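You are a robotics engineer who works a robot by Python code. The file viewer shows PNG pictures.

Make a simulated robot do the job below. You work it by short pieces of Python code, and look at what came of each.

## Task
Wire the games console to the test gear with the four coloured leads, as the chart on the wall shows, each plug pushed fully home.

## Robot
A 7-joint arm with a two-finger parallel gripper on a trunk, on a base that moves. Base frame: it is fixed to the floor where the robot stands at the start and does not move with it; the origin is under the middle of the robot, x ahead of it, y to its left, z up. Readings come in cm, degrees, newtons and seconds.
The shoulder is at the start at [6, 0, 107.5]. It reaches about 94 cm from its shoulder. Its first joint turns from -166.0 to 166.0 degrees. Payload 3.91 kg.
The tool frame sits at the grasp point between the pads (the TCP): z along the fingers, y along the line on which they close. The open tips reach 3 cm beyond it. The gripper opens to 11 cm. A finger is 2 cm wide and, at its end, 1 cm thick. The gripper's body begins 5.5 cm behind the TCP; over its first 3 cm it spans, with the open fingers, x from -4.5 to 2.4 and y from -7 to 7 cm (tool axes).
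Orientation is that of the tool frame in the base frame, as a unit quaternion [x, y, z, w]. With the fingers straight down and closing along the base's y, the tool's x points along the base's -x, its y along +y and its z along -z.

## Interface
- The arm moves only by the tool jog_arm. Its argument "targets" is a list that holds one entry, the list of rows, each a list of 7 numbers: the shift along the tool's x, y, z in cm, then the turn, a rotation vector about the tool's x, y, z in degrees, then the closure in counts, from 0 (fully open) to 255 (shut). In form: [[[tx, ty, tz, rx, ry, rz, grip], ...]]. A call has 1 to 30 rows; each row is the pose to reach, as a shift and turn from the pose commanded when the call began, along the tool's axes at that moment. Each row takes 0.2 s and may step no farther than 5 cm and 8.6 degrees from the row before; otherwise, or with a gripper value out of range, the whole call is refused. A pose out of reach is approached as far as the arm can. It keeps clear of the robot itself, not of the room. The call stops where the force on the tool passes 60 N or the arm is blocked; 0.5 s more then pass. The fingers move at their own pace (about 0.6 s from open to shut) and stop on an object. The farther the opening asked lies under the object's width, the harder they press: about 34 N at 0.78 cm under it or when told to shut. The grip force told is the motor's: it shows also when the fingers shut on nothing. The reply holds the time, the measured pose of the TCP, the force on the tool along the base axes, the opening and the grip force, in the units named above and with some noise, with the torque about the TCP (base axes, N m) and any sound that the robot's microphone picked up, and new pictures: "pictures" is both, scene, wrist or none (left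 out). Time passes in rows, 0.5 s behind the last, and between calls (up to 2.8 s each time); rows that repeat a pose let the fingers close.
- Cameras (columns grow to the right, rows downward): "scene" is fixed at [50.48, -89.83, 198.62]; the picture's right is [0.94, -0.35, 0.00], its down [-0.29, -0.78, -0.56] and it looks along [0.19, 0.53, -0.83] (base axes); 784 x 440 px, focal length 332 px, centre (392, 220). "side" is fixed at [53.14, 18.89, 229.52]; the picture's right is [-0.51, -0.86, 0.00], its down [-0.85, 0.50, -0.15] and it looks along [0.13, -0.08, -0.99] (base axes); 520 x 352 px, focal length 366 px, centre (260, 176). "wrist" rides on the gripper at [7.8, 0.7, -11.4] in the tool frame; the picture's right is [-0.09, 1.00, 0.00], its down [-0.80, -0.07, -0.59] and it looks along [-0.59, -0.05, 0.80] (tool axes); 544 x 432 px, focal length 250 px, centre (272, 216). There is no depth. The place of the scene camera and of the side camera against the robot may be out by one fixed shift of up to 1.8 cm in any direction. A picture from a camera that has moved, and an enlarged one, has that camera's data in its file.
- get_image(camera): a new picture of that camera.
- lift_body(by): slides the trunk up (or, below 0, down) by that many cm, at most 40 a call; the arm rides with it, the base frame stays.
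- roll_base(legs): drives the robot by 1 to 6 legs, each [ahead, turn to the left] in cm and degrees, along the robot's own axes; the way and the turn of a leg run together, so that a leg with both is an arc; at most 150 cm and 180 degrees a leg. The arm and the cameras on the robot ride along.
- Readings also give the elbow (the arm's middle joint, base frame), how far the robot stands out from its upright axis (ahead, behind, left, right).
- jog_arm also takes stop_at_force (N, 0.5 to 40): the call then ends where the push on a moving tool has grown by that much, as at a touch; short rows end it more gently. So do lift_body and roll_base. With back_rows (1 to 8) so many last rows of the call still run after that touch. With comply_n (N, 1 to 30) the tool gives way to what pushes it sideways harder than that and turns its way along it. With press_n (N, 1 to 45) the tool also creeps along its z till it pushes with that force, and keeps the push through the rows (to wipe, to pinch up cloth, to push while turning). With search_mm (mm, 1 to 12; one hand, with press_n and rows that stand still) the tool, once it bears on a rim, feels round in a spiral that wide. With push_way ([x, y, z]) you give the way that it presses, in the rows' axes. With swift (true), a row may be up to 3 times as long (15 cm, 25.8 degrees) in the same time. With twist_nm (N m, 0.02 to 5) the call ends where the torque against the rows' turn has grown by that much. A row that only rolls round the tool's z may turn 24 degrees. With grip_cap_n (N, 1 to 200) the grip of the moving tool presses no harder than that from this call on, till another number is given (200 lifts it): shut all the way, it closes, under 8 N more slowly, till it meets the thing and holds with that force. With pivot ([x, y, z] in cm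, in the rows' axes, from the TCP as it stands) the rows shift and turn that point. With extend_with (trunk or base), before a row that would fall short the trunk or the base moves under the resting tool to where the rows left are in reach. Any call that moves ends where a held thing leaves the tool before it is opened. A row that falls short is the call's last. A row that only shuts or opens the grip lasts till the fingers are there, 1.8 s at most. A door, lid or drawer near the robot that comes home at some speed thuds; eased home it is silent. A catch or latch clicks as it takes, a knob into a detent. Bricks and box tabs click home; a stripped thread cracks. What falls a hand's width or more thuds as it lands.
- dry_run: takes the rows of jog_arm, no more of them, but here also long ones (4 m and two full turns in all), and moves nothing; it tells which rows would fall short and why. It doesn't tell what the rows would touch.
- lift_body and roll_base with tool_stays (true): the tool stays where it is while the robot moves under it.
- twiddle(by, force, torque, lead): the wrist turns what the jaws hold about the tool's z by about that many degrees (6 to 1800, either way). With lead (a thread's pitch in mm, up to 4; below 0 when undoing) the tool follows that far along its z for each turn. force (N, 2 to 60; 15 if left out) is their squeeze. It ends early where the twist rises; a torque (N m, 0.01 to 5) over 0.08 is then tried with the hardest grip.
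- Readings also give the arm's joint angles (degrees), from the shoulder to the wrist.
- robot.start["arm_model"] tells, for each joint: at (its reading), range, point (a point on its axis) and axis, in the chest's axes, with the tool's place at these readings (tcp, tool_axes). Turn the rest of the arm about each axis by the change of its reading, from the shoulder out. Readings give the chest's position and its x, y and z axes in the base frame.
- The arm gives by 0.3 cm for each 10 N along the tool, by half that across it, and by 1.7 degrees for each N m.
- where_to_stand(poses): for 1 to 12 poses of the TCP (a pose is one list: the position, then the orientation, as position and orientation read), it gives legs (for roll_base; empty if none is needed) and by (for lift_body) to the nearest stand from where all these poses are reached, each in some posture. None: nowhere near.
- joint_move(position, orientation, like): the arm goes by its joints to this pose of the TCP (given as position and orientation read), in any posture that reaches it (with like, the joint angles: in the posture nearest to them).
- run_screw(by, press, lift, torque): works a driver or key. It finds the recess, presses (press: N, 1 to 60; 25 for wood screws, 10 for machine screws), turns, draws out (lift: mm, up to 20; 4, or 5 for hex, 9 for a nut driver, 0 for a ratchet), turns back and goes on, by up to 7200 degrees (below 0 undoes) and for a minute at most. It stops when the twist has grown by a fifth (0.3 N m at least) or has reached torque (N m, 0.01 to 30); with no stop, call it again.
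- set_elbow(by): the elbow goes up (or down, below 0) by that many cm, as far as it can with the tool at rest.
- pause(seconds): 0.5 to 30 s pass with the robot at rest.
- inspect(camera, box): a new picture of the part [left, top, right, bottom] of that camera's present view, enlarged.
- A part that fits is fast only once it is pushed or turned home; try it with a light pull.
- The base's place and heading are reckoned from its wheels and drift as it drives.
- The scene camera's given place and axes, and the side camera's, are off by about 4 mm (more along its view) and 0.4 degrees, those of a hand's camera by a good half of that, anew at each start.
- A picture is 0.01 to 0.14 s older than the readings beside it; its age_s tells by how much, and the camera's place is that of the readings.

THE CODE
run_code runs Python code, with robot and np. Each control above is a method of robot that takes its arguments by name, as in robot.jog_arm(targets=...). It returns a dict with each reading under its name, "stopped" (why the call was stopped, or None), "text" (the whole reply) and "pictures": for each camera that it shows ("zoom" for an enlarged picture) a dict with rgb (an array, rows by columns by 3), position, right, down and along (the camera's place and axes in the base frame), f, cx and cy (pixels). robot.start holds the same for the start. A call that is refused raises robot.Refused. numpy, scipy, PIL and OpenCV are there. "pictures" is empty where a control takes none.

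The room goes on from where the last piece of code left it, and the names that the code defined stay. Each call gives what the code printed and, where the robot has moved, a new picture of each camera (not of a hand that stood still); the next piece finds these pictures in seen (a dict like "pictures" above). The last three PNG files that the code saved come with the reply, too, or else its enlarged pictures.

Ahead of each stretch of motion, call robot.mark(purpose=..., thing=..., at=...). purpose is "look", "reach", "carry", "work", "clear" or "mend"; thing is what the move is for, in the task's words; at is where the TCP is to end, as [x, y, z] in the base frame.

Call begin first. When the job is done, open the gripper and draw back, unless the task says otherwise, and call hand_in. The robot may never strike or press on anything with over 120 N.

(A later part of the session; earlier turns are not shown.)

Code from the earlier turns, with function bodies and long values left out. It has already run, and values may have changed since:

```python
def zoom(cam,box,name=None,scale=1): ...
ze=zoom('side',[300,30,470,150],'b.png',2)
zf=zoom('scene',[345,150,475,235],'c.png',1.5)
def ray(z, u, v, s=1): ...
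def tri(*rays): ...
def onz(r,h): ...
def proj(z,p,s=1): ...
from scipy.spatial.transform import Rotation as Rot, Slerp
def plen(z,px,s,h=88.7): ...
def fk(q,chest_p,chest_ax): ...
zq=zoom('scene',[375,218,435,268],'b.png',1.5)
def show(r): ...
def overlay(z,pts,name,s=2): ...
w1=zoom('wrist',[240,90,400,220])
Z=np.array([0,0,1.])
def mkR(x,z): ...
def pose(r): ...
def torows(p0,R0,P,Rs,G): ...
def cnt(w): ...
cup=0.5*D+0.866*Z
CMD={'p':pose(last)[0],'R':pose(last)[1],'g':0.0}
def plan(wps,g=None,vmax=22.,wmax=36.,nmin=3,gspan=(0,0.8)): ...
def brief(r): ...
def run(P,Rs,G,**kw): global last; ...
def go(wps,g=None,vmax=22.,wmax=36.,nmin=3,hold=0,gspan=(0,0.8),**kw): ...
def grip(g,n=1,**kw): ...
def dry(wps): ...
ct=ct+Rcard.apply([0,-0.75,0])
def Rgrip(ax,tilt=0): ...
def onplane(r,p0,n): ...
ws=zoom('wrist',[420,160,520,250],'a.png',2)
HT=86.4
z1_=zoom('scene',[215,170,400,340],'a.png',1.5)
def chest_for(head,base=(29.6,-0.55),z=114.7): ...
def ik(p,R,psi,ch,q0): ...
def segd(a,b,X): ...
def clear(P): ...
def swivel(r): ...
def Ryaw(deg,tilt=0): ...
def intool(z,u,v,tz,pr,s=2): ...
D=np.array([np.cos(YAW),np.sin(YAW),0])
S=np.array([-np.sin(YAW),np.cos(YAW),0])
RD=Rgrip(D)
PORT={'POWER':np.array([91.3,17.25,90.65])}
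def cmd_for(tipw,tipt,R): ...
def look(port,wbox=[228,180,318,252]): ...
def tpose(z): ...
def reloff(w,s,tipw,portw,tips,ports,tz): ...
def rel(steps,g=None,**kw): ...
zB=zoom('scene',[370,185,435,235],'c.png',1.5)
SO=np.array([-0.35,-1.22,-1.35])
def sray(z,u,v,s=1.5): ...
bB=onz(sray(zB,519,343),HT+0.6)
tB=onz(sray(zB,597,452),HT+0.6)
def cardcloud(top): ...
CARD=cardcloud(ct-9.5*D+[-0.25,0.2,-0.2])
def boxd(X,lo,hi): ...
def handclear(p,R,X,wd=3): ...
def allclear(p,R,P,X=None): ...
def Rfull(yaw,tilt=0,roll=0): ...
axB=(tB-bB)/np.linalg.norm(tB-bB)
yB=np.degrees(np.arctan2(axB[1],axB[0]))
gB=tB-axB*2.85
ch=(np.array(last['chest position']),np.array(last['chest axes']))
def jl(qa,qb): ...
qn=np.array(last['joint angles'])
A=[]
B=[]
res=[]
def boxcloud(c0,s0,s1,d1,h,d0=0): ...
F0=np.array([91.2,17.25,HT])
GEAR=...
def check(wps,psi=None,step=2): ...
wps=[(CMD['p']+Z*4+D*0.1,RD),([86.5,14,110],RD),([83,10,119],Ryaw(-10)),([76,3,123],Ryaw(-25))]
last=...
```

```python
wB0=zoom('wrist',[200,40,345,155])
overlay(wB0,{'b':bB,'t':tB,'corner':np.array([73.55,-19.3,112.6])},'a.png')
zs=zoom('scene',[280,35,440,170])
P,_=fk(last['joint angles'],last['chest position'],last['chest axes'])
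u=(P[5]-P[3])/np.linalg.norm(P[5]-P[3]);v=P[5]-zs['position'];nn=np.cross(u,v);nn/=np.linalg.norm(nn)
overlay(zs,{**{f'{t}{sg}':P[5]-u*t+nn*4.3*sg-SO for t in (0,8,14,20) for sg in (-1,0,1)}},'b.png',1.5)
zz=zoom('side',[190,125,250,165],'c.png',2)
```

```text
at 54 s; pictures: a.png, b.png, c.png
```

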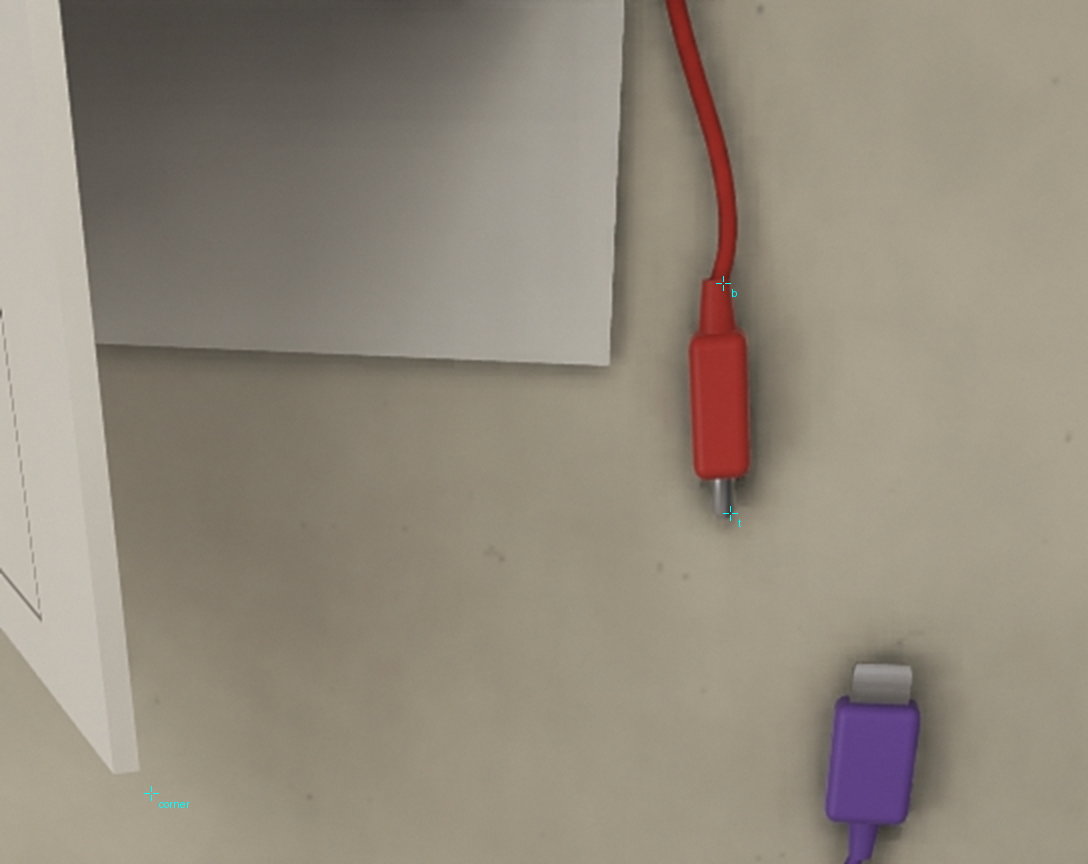

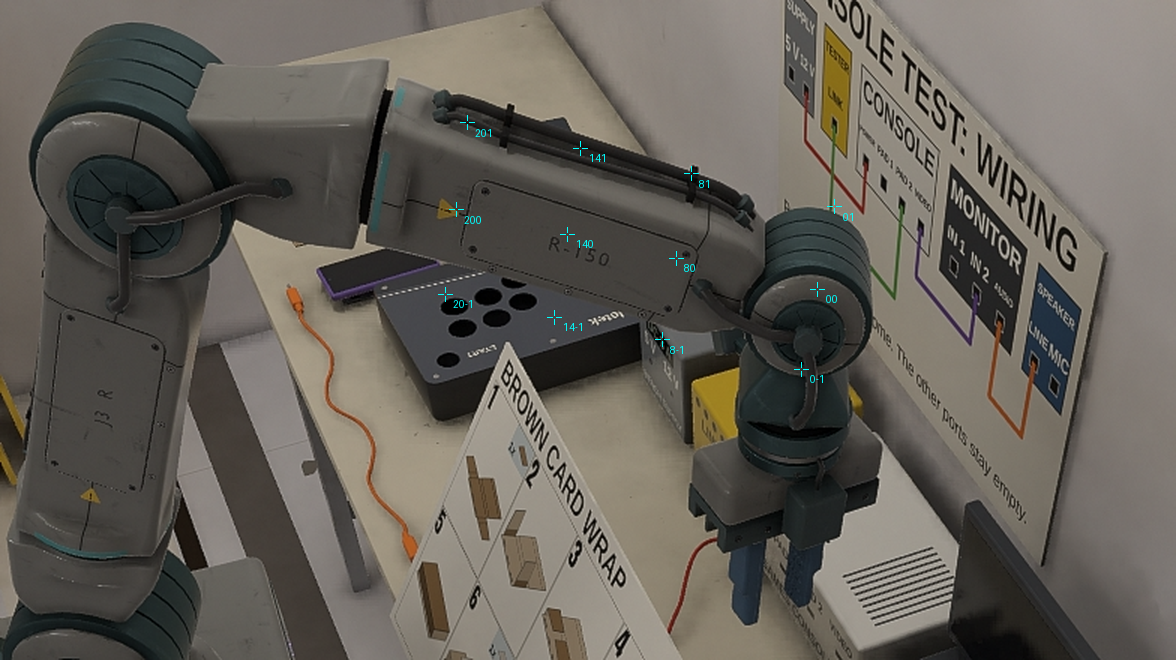

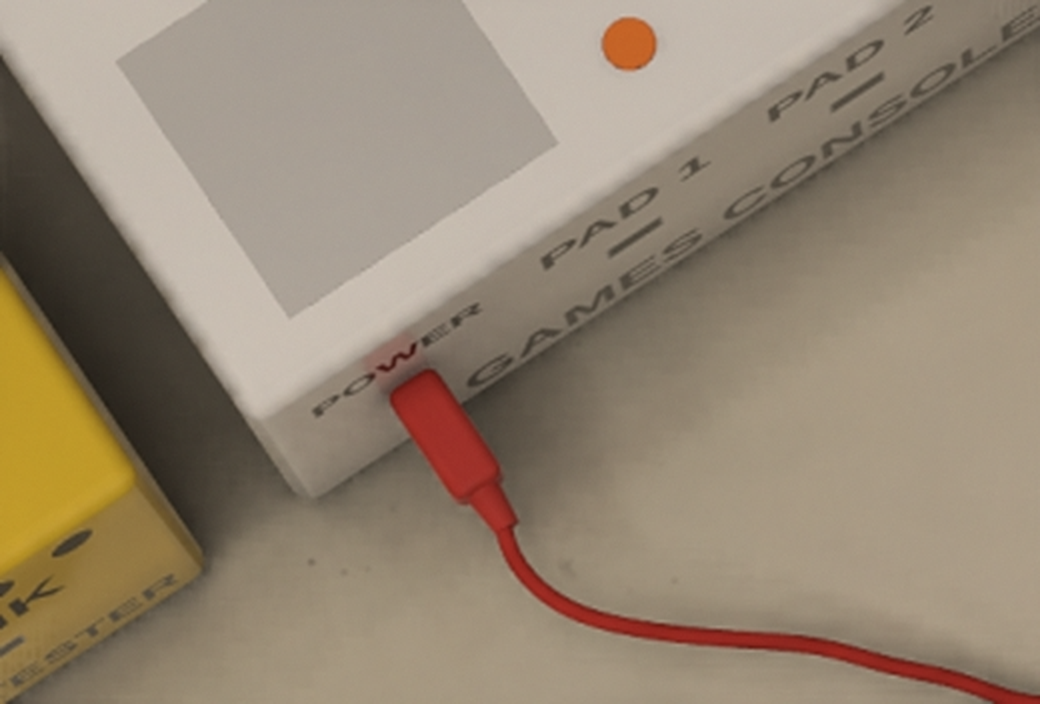

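```python
GEAR=np.vstack([boxcloud(F0,-21.3,3.3,15,8.7),boxcloud(F0,6,16,14,10),boxcloud(F0,18,30,14,11.1),boxcloud(F0,-46,-23.5,12,8.2),boxcloud(F0,-46,-23.5,11.7,23,9.5),boxcloud(F0,-60,-48,13,17.6)])
bB=onz(ray(wB0,717,280,2),HT+0.6);tB=onz(ray(wB0,725,514,2),HT+0.6)
axB=(tB-bB)/np.linalg.norm(tB-bB);yB=np.degrees(np.arctan2(axB[1],axB[0]));gB=tB-axB*2.9;print(bB,tB,yB)
Rt=Rfull(yB,0,-10)
pg=gB-Rt.apply([0,0,1.8])
wps=[([82.5,-19,106],Rt),(pg-Rt.apply([0,0,3.5]),Rt)]
if check(wps)>2:
    r=go(wps,g=cnt(2.6),vmax=18);print(swivel(r))
    w=zoom('wrist',[210,120,335,220])
    overlay(w,{'b':bB,'t':tB},'a.png')
    zs=zoom('scene',[340,140,440,230],'b.png',1.5)
```

```text
[ 79.58 -16.94  87.  ] [ 80.39 -21.68  87.  ] -80.26791850552395
9 rows {'card fing': (4.8, 2), 'card body': (3.8, 4), 'card wrist': (4.7, 8), 'card fore': (4.2, 8), 'gear body': (5.8, 8)}
  q range [19. 16. -1. 94. -7. 42. 60.] [ 20.  43.  -1. 103.  -3.  74.  66.]
t 56.3 p [ 80.84 -18.67  92.08] err [ 0.03  0.   -0.14] rot err [ 0.13 -0.14  0.03] F [0.4, 0.1, -1.1] T [-0.01, -0.01, -0.01] w 2.67 gf 0.1 stop None
   q [18.0, 43.7, -2.5, 102.4, -5.0, 42.4, 64.4] elbow [63.37, -9.3, 138.98] chest [29.74, -0.65, 114.62]
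   >> joints allow a turn about the tool's z of: [160.0, -280.0]
(np.float64(-1.5960511148289802), [25.8, 8.4, 11.1])
at 56 s; pictures: scene, wrist, side, a.png, b.png
```

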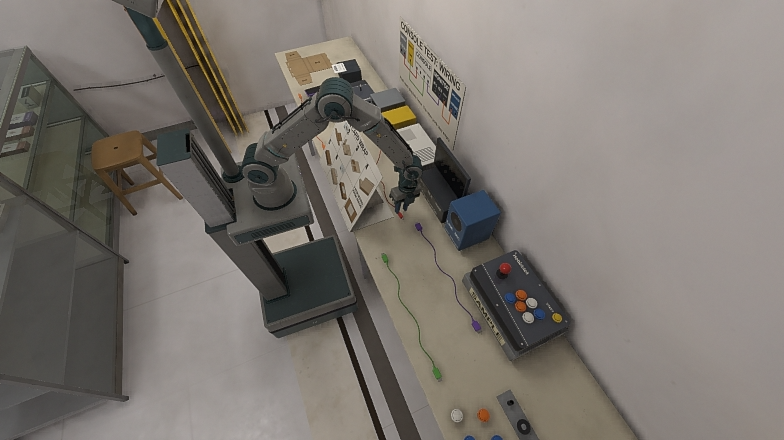

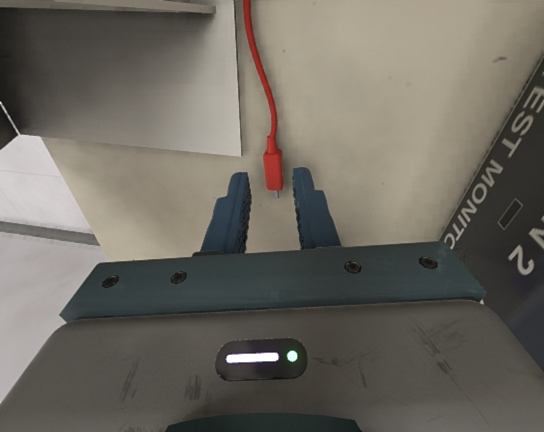

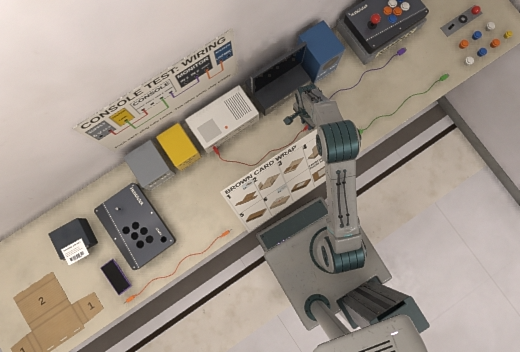

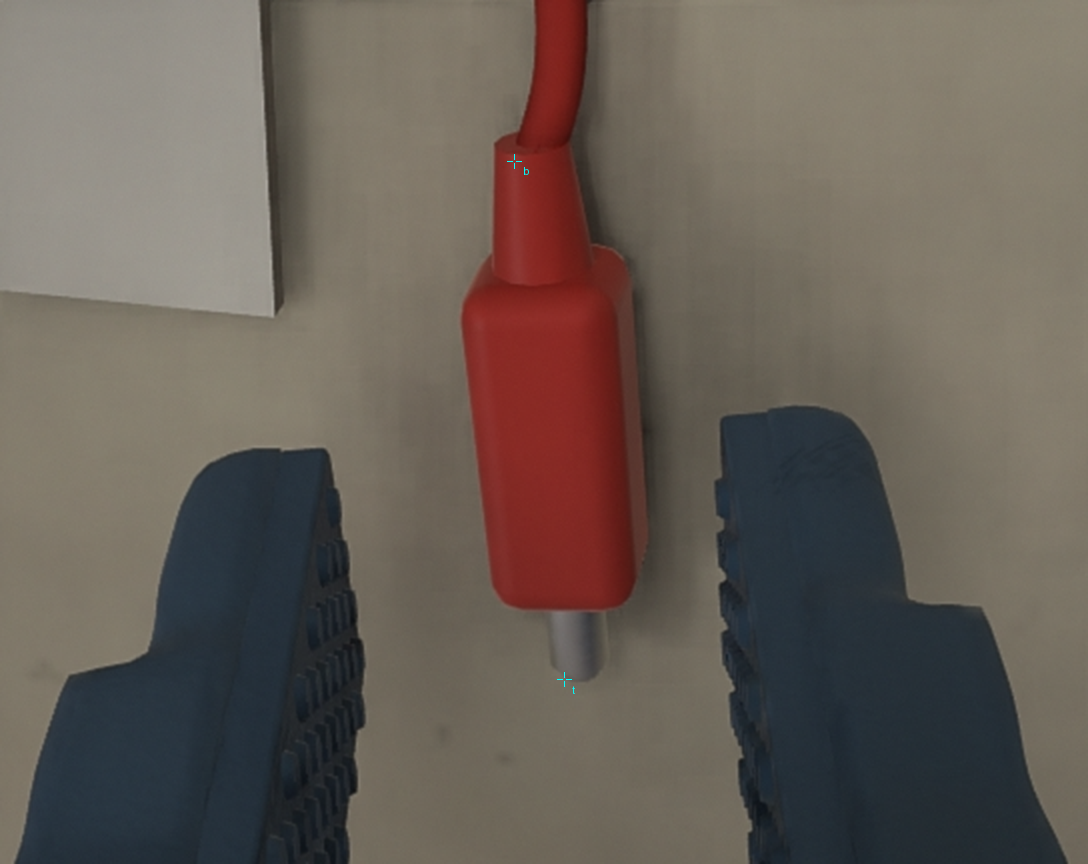

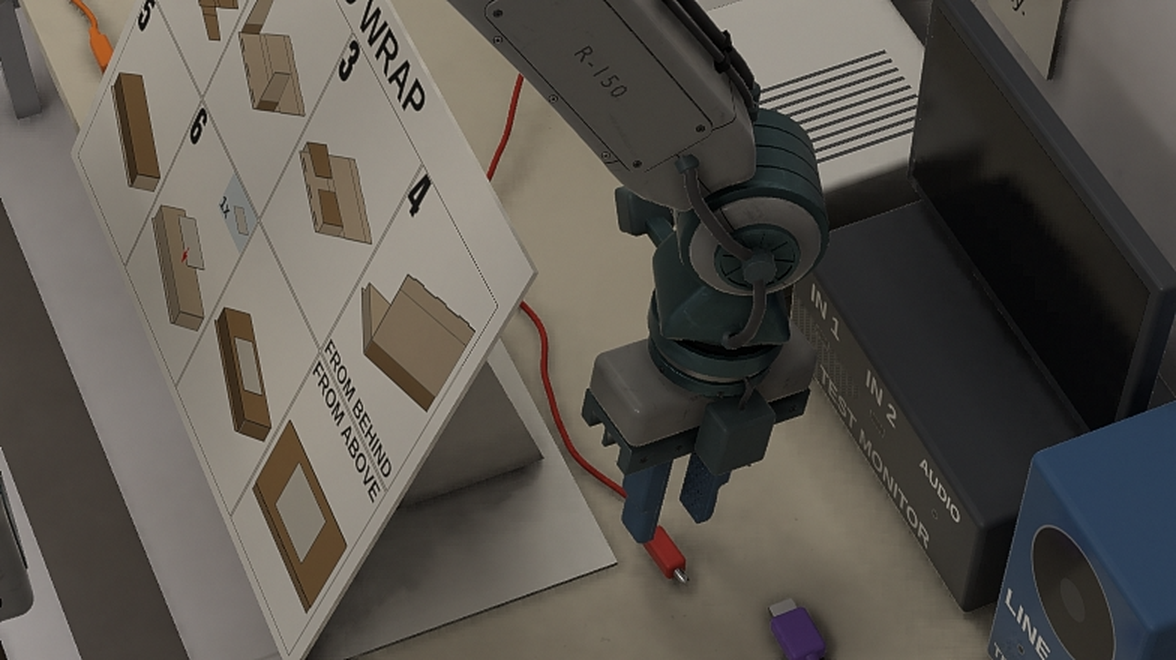

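```python
wIN2a=zoom('wrist',[440,130,544,290])
bB=onz(ray(w,532,142,2),HT+0.6);tB=onz(ray(w,579,663,2),HT+0.6)
axB=(tB-bB)/np.linalg.norm(tB-bB);yB=np.degrees(np.arctan2(axB[1],axB[0]));gB=tB-axB*2.9;print(bB,tB,yB)
Rt=Rfull(yB,0,-7)
pg=gB-Rt.apply([0,0,2.3]);pg[2]=89.36
E=tpose(w)[0]-CMD['p'];print(E)
r=go([(pg,Rt)],g=cnt(2.2),vmax=6,gspan=(0.3,1))
r=run([pg,pg-0.05*Z,pg-0.05*Z],[Rt]*3,[cnt(1.7),cnt(1.2),255])
wr3=zoom('wrist',[225,150,315,235],'a.png',2)
zs=zoom('scene',[380,195,420,225],'b.png',1.5)
```

```text
[ 79.7  -16.77  87.  ] [ 80.51 -21.48  87.  ] -80.28674479753647
[-0.03 -0.09 -0.06]
t 57.6 p [ 80.28 -18.61  89.39] err [-0.02 -0.04  0.03] rot err [ 0.18  0.09 -0.06] F [0.3, 0.7, 0.0] T [0.0, 0.01, -0.02] w 2.37 gf 0.0 stop None
   q [19.2, 45.6, -1.8, 105.0, -4.2, 35.4, 63.4] elbow [63.44, -9.97, 138.08] chest [29.75, -0.65, 114.62]
   >> joints allow a turn about the tool's z of: [160.0, -280.0]
t 58.9 p [ 80.27 -18.62  89.41] err [-0.03 -0.05  0.1 ] rot err [0.34 0.11 0.02] F [-0.2, 0.2, 1.7] T [0.01, 0.0, -0.03] w 1.18 gf 32.8 stop None
   q [19.5, 45.6, -1.6, 104.9, -4.0, 35.7, 63.1] elbow [63.59, -10.12, 138.4] chest [29.73, -0.64, 114.62]
   >> joints allow a turn about the tool's z of: [160.0, -280.0]
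at 59 s; pictures: scene, wrist, side, a.png, b.png
```

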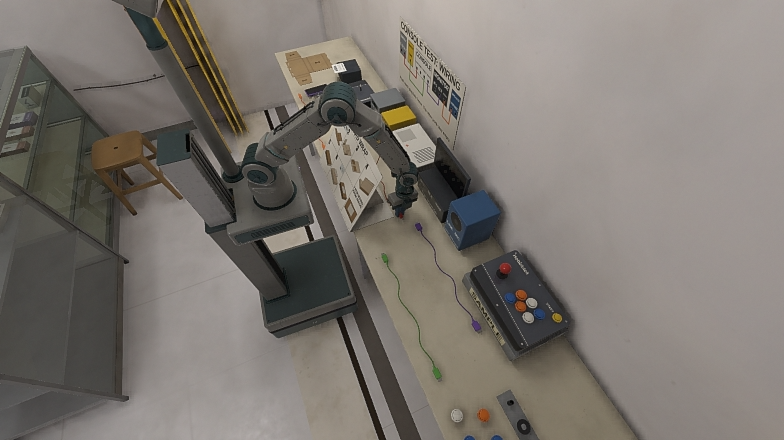

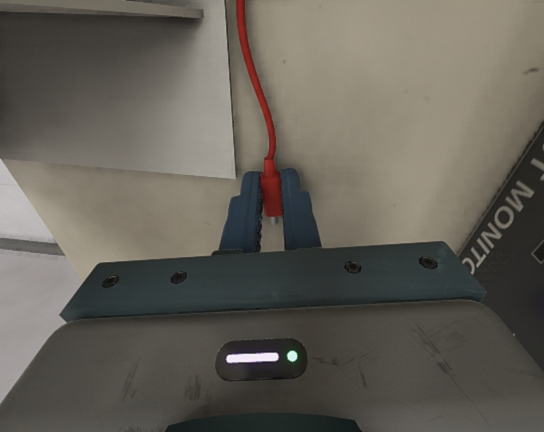

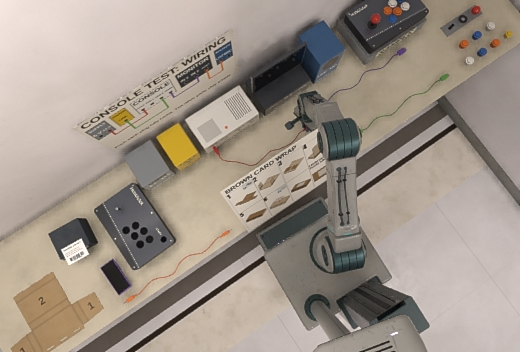

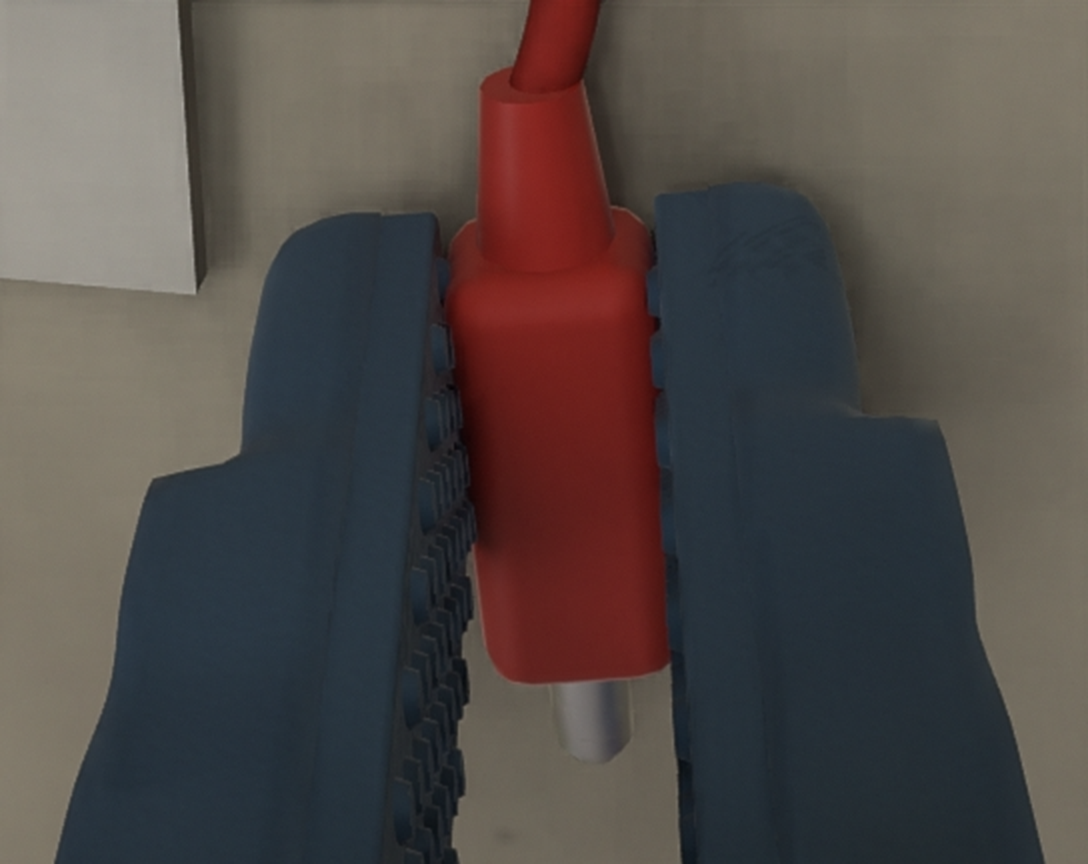

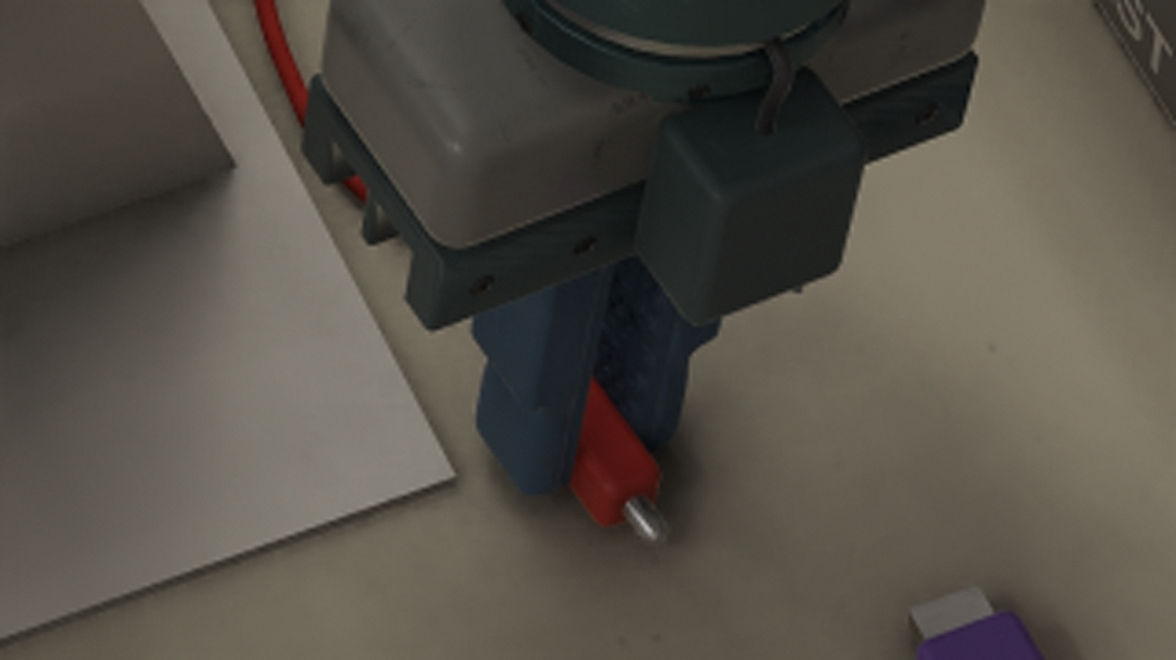

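```python
PORT['POWER']=np.array([91.15,17.25,90.7]);PORT['12V']=PORT['POWER']+S*21.1
E=np.zeros(3);ER=Rot.from_rotvec([0.15,0,0],degrees=True)
pr3=tpose(wr3);tipt=intool(wr3,597,746,2.27,pr3);print(tipt)
end=cmd_for(PORT['12V']-1.0*D,tipt,RD)
wps=[([82,-16.5,94],Rfull(-78,0,-6)),([85,-4,100],Rfull(-50,0,-2)),([85.5,17,105],Ryaw(-5)),([85.3,34,99.5],RD),(end[0]-0.5*D+1.2*Z,RD),end]
if check(wps)>2:
    robot.mark(purpose='carry',thing='red lead, plug for supply 12 V',at=list(end[0]))
    r=go(wps,vmax=14);print(swivel(r))
    w,s=look(PORT['12V'])
    z=zoom('side',[150,130,270,215],'c.png',2)
```

```text
[-2.95  0.    2.27]
20 rows {'card cam': (4.5, 8), 'card wrist': (3.7, 0), 'card fore': (2.4, 0), 'gear fing': (3.0, 19), 'gear body': (1.6, 19), 'gear flange': (3.6, 19)}
  q range [-39.  30.  -3.  73.  -4.  36.  24.] [ 19.  56.  -2. 106.   1.  53.  63.]
t 65.2 p [85.94 38.02 93.09] err [-0.   -0.05  0.12] rot err [-0.08 -0.01 -0.24] F [0.6, -0.1, -0.7] T [0.0, -0.01, 0.01] w 1.18 gf 32.5 stop None
   q [-25.7, 58.2, 20.2, 72.4, -21.5, 53.3, 46.8] elbow [65.89, 16.12, 131.5] chest [29.42, -0.01, 114.78]
   >> joints allow a turn about the tool's z of: [170.0, -240.0]
(np.float64(17.18995174511652), [19.3, 11.7, 21.7])
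at 65 s; pictures: scene, wrist, side, a.png, b.png, c.png
```

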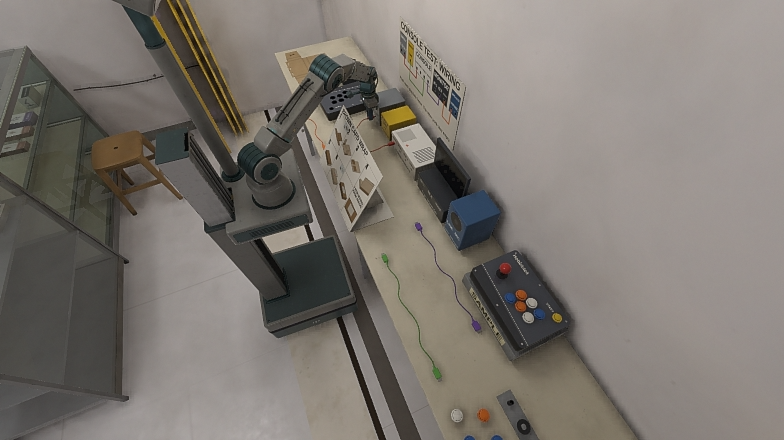

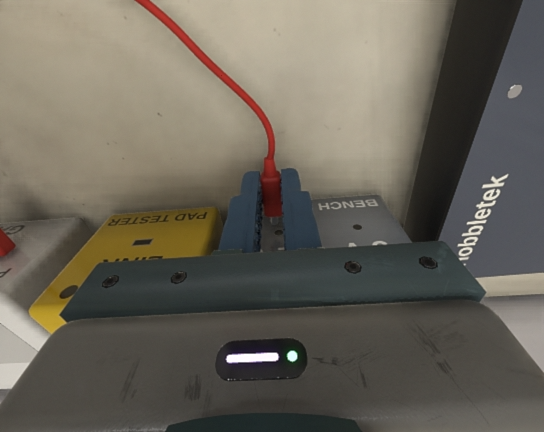

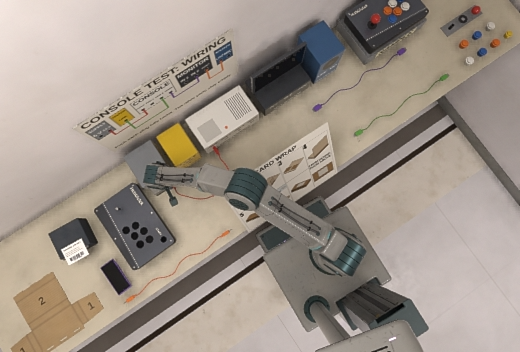

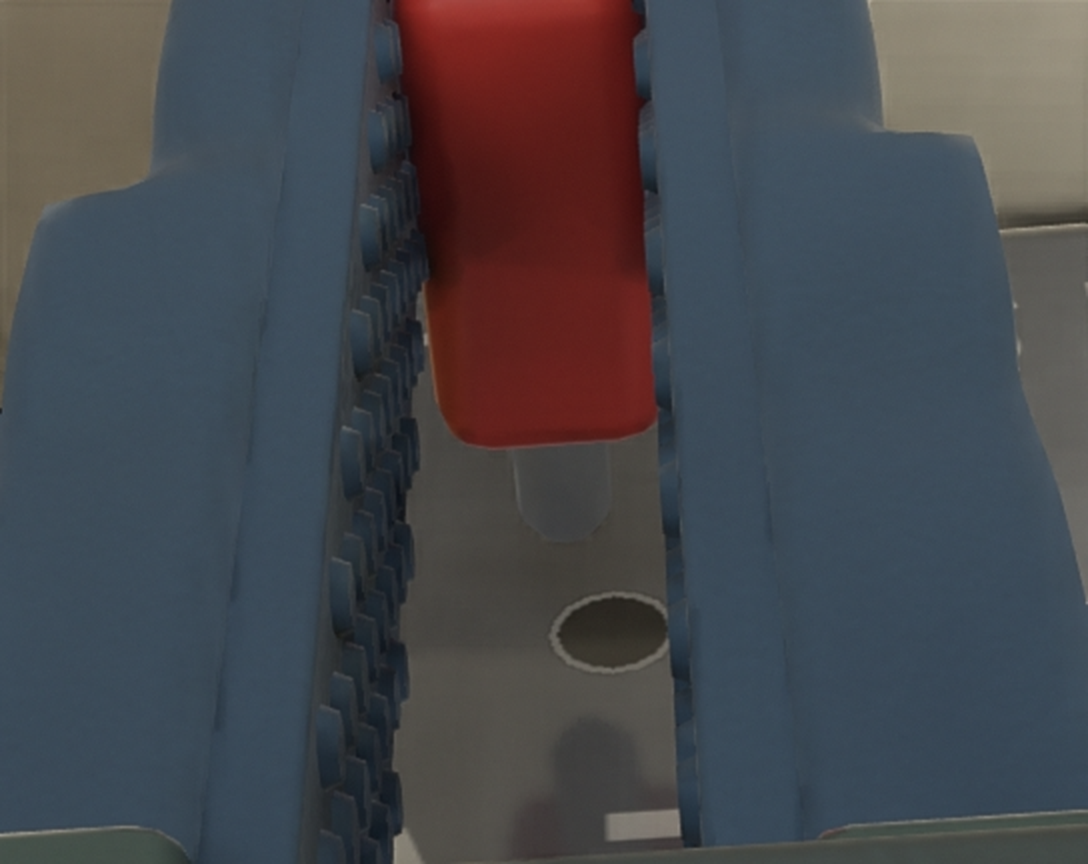

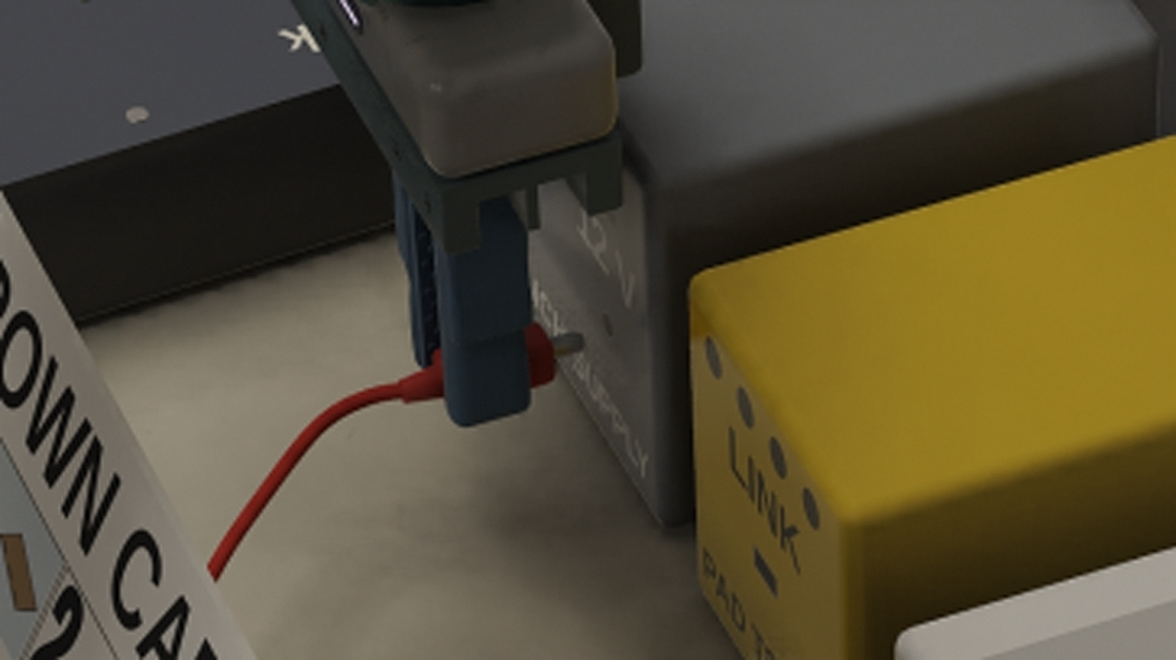

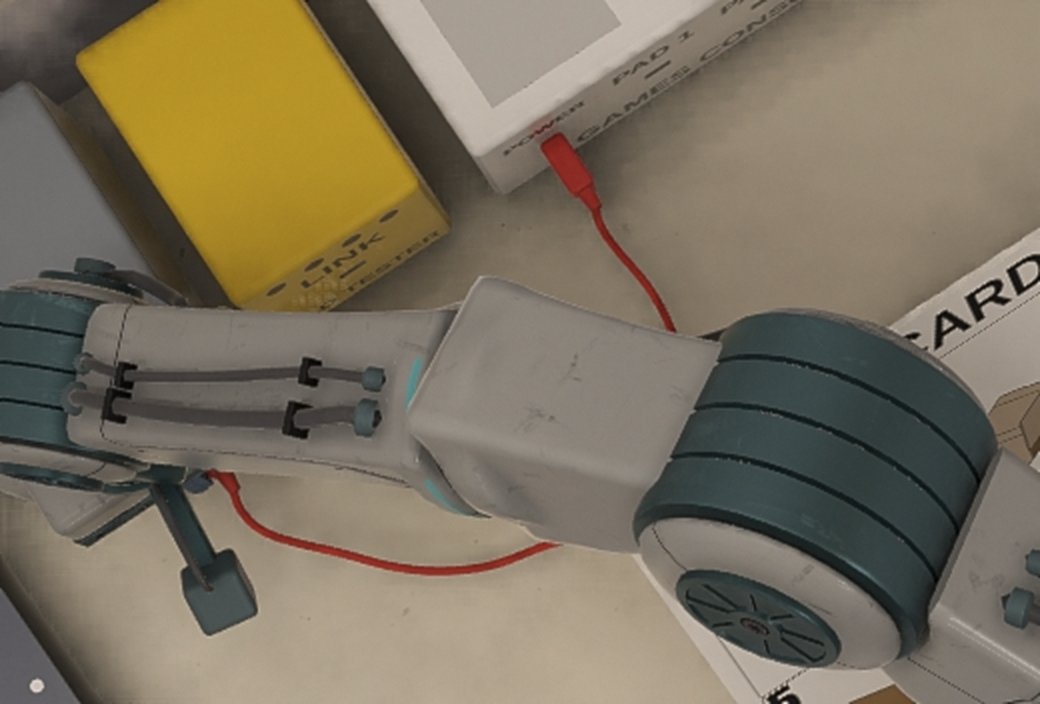

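```python
T,Pp=reloff(w,s,(564,520),(612,632),(581,342),(607.5,324.5),2.27)
def enter(v,depth=0.45,f=6):
    gap=v@D;lat=v-gap*D
    st=[];x=0
    if gap>0.55 : st+=[lat*0.6+D*(gap-0.35)*0.4,lat+D*(gap-0.35)*0.8,lat+D*(gap-0.35)];x=gap-0.35
    else: st+=[lat*0.7,lat]
    n=int(np.ceil((gap+depth-x)/0.14))
    st+=[lat+D*(x+(gap+depth-x)*i/n) for i in range(1,n+1)]
    return rel(st,stop_at_force=f)
v=Pp-T
if abs(v@Z)<0.3:
    robot.mark(purpose='work',thing='red lead, plug into supply 12 V',at=list(CMD['p']+v+D*0.95))
    r=enter(v)
    w,s=look(PORT['12V'])
```

```text
tip [88.97 38.14 90.72] tool [-2.94 -0.04  2.27] port [89.77 38.41 90.82] res [0.02 0.02] offset D,S,Z [0.81 0.22 0.1 ] scene shift [-0.5  -1.05 -1.44]
t 67.2 p [86.97 38.39 93.25] err [-0.21  0.02  0.18] rot err [-0.09  0.34 -0.36] F [-5.2, -2.0, 1.4] T [-0.07, 0.12, -0.05] w 1.18 gf 33.1 stop None
   q [-25.8, 59.8, 20.2, 68.8, -21.3, 55.4, 45.8] elbow [66.19, 16.35, 130.65] chest [29.35, -0.1, 114.77]
   >> joints allow a turn about the tool's z of: [160.0, -240.0]
at 67 s; pictures: scene, wrist, side, a.png, b.png
```

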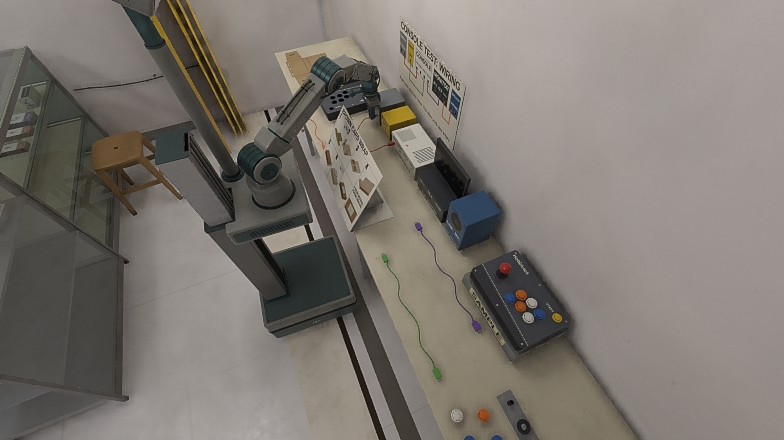

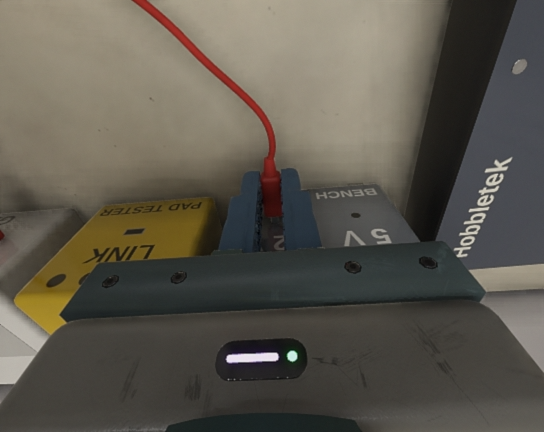

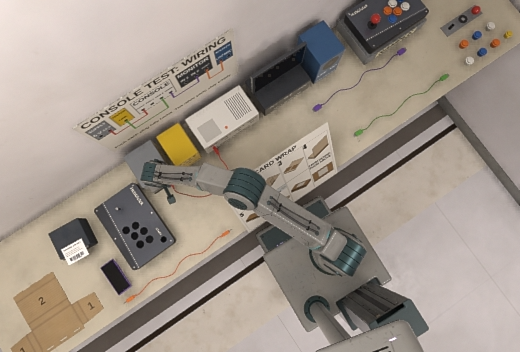

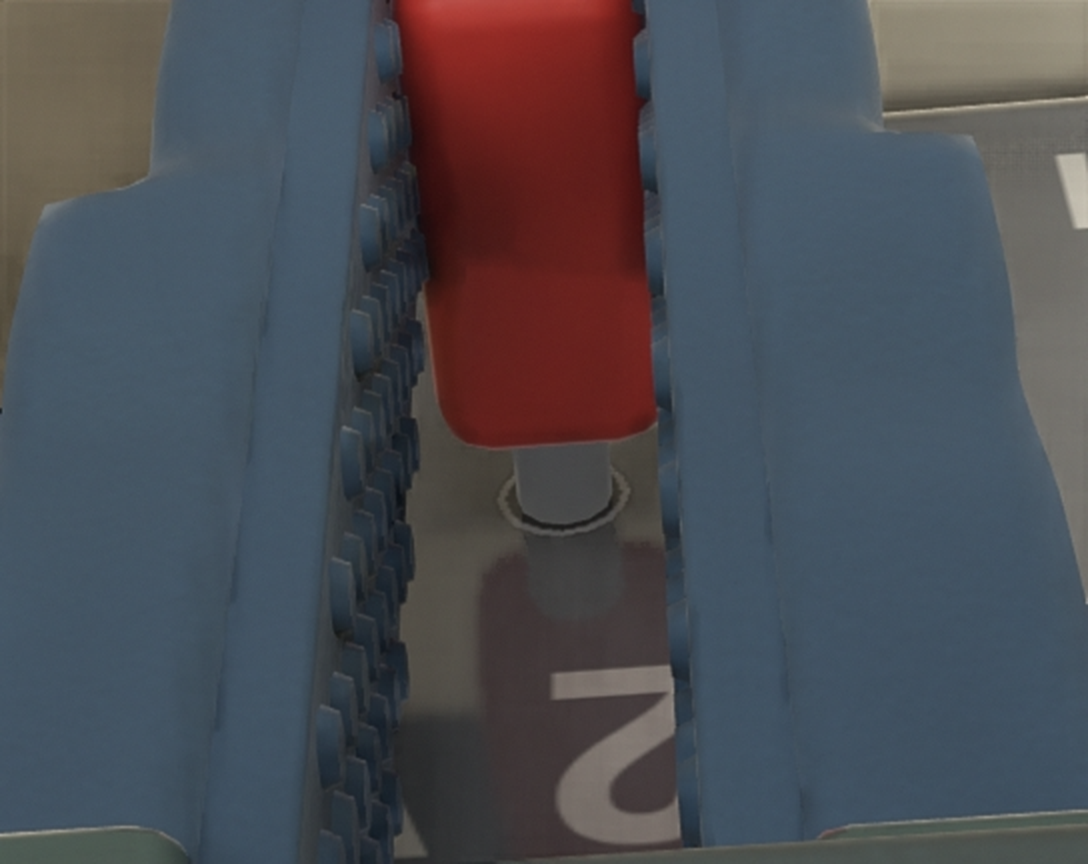

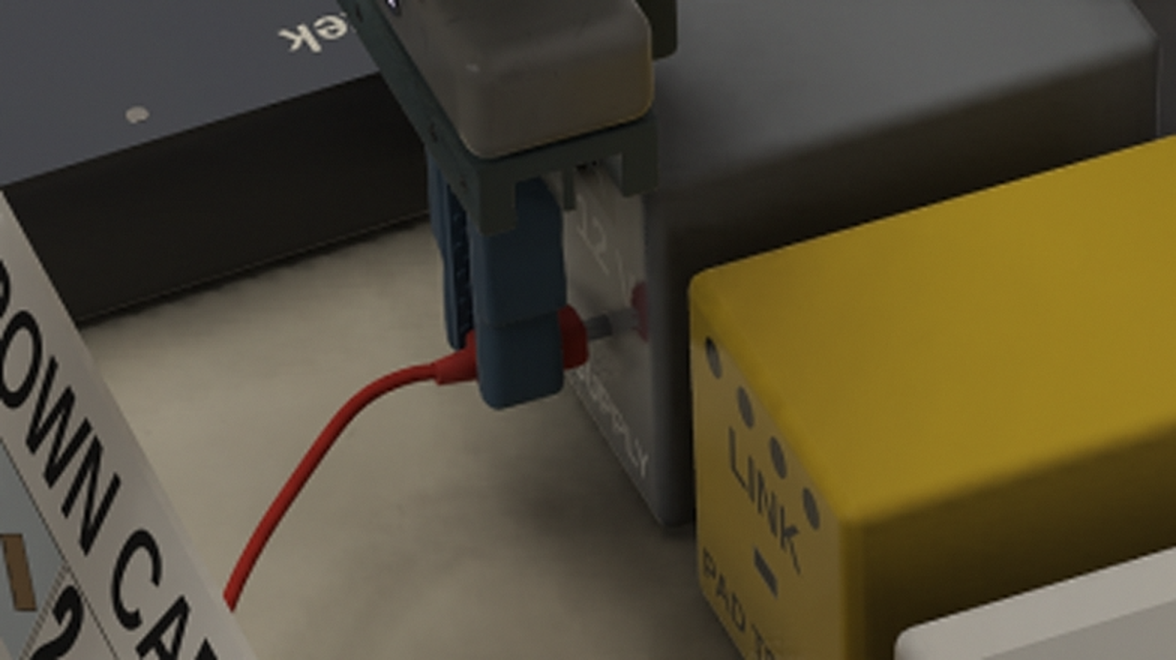

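```python
r=rel([D*0.125*i-S*0.03 for i in range(1,11)],stop_at_force=20)
w,s=look(PORT['12V'])
```

```text
t 69.4 p [87.82 38.32 93.16] err [-0.61 -0.1   0.09] rot err [-0.11  0.91 -0.13] F [-14.7, -3.4, 3.7] T [-0.11, 0.25, -0.02] w 1.18 gf 33.3 stop None
   q [-25.7, 61.3, 20.3, 65.8, -20.9, 57.4, 44.5] elbow [66.49, 16.55, 129.84] chest [29.1, -0.06, 114.76]
   >> joints allow a turn about the tool's z of: [160.0, -230.0]
   >> heard: snap
at 69 s; pictures: scene, wrist, side, a.png, b.png
```

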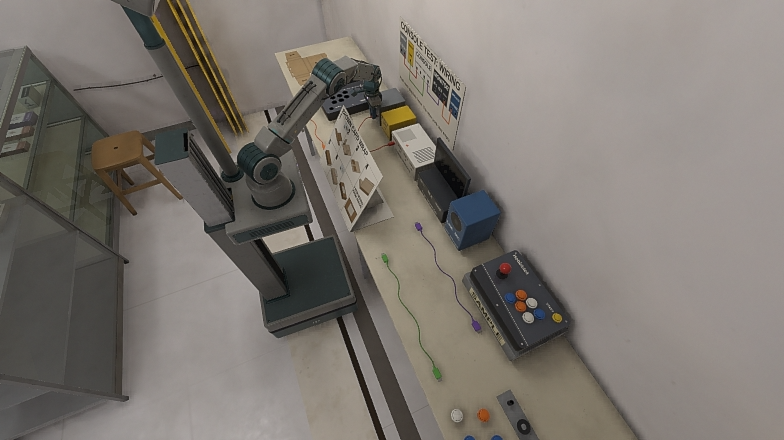

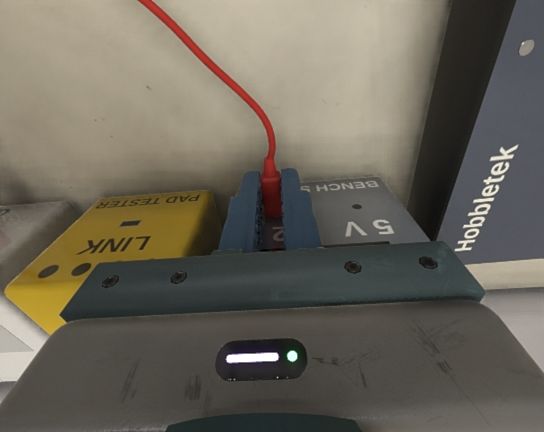

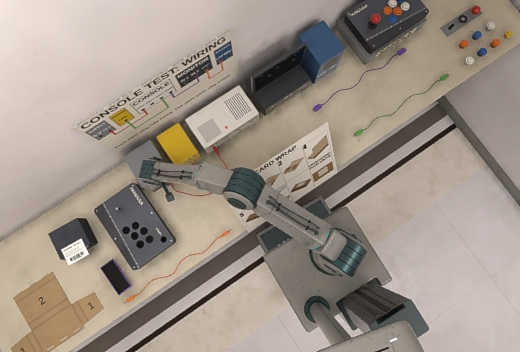

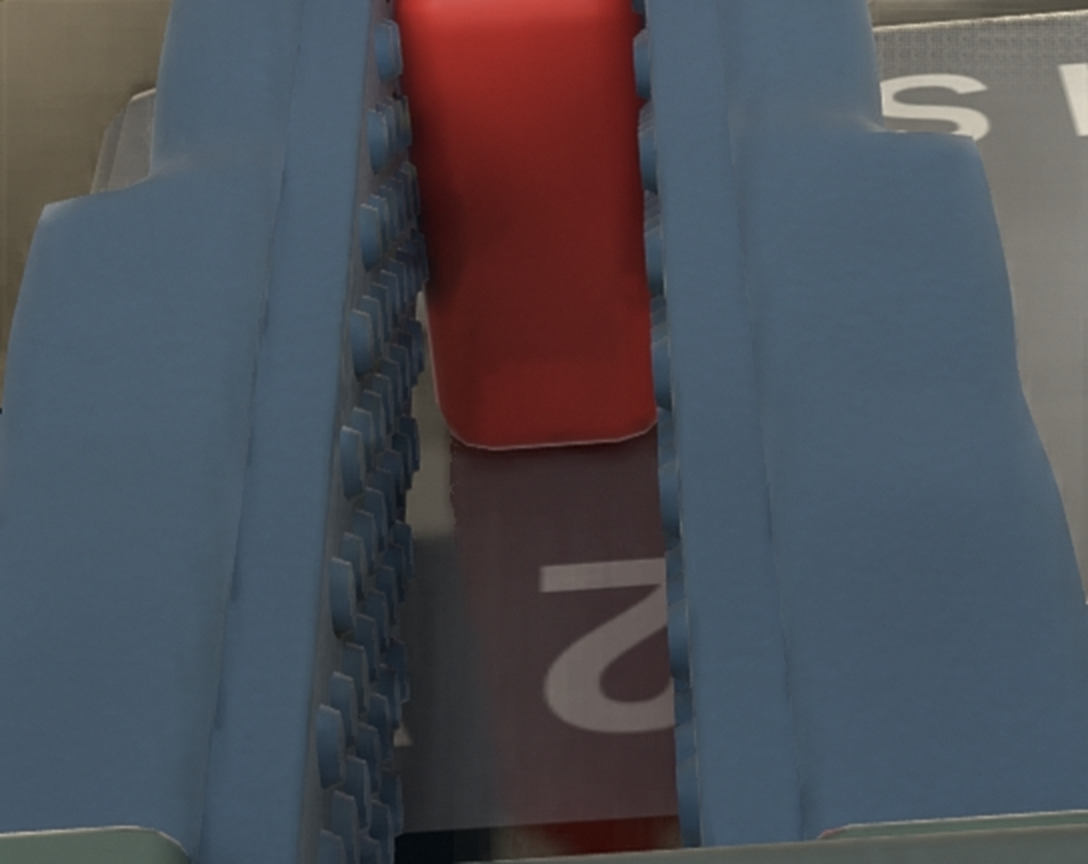

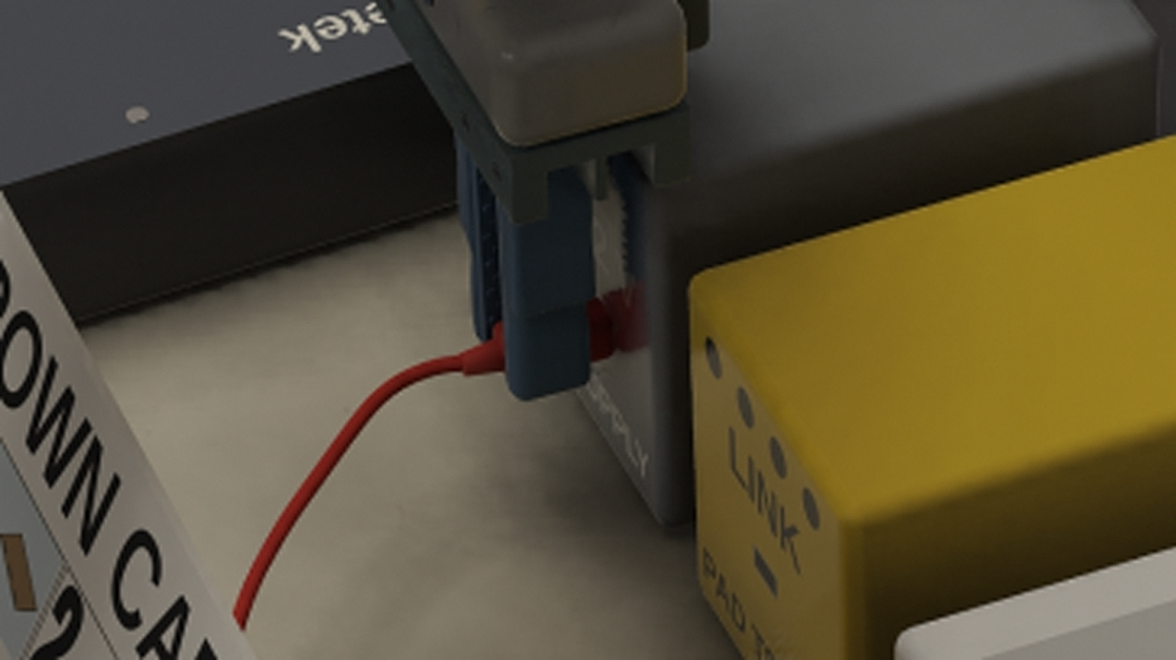

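```python
def tug(extra=0.2):
    p_in=pose(last)[0]; e=p_in-CMD['p']; d=D*(e@D-extra)+0.7*(e-D*(e@D))
    r=rel([d*0.35,d*0.7,d*0.9,d,d])
    f=np.array(r['mean force'] if 'mean force' in r else r['wrist_force'])@D; mv=(pose(r)[0]-p_in)@D
    print('pull N',f,'moved',mv); return f>1.5 and mv>-0.15
def letgo(wd=3.2): return run([CMD['p']+0.15*D]*2,[CMD['R']]*2,[cnt(last['gripper_width']+0.3),cnt(wd)])
ok=tug()
w,s=look(PORT['12V'])
bG=onz(ray(ws,450,270,2),HT+0.5);tG=onz(ray(w1,418,408,2),HT+0.5);b2=onz(ray(w1,275,425,2),HT+0.5)
axG=(tG-b2)/np.linalg.norm(tG-b2);print(bG,b2,tG,axG)
gG=bG+axG*2.05;Rg=Rgrip(axG)
wps=[(CMD['p']+Z*4.5,RD),([86,33,102],RD),([86,10,105],Ryaw(20)),([85,-18,105],Ryaw(55)),([77,-34,102],Ryaw(85)),([gG[0],gG[1],93.5],Rg)]
if check(wps,psi=5)>2 and ok:
    robot.mark(purpose='clear',thing='red lead, plug in supply 12 V',at=[86,33,102])
    letgo()
    robot.mark(purpose='reach',thing='green lead, first plug',at=[gG[0],gG[1],89.15])
    r=go(wps,g=cnt(3.6),vmax=22);print(swivel(r))
    w=zoom('wrist',[210,110,335,210]);overlay(w,{'b':bG},'c.png')
```

```text
t 70.6 p [87.79 38.3  93.13] err [ 0.17 -0.03 -0.  ] rot err [ 0.14  0.23 -0.01] F [0.8, 2.0, -1.1] T [0.12, 0.07, 0.13] w 1.18 gf 32.9 stop None
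   q [-25.6, 60.3, 20.2, 67.6, -21.1, 55.8, 44.9] elbow [66.2, 15.97, 130.24] chest [29.41, 0.05, 114.59]
   >> joints allow a turn about the tool's z of: [160.0, -240.0]
pull N 0.9189051135421802 moved -0.03114918038700775
[ 68.09 -38.16  86.9 ] [ 67.99 -38.39  86.9 ] [ 67.81 -33.51  86.9 ] [-0.04  1.    0.  ]
25 rows {'card body': (4.5, 16), 'card cam': (4.7, 12), 'gear fing': (1.3, 0), 'gear body': (1.9, 0), 'gear flange': (3.9, 0)}
  q range [ -33.   29.    6.   69.   -9.   32. -132.] [ 55.  57.  10. 109.  -6.  58.  37.]
at 71 s; pictures: scene, wrist, side, a.png, b.png
```

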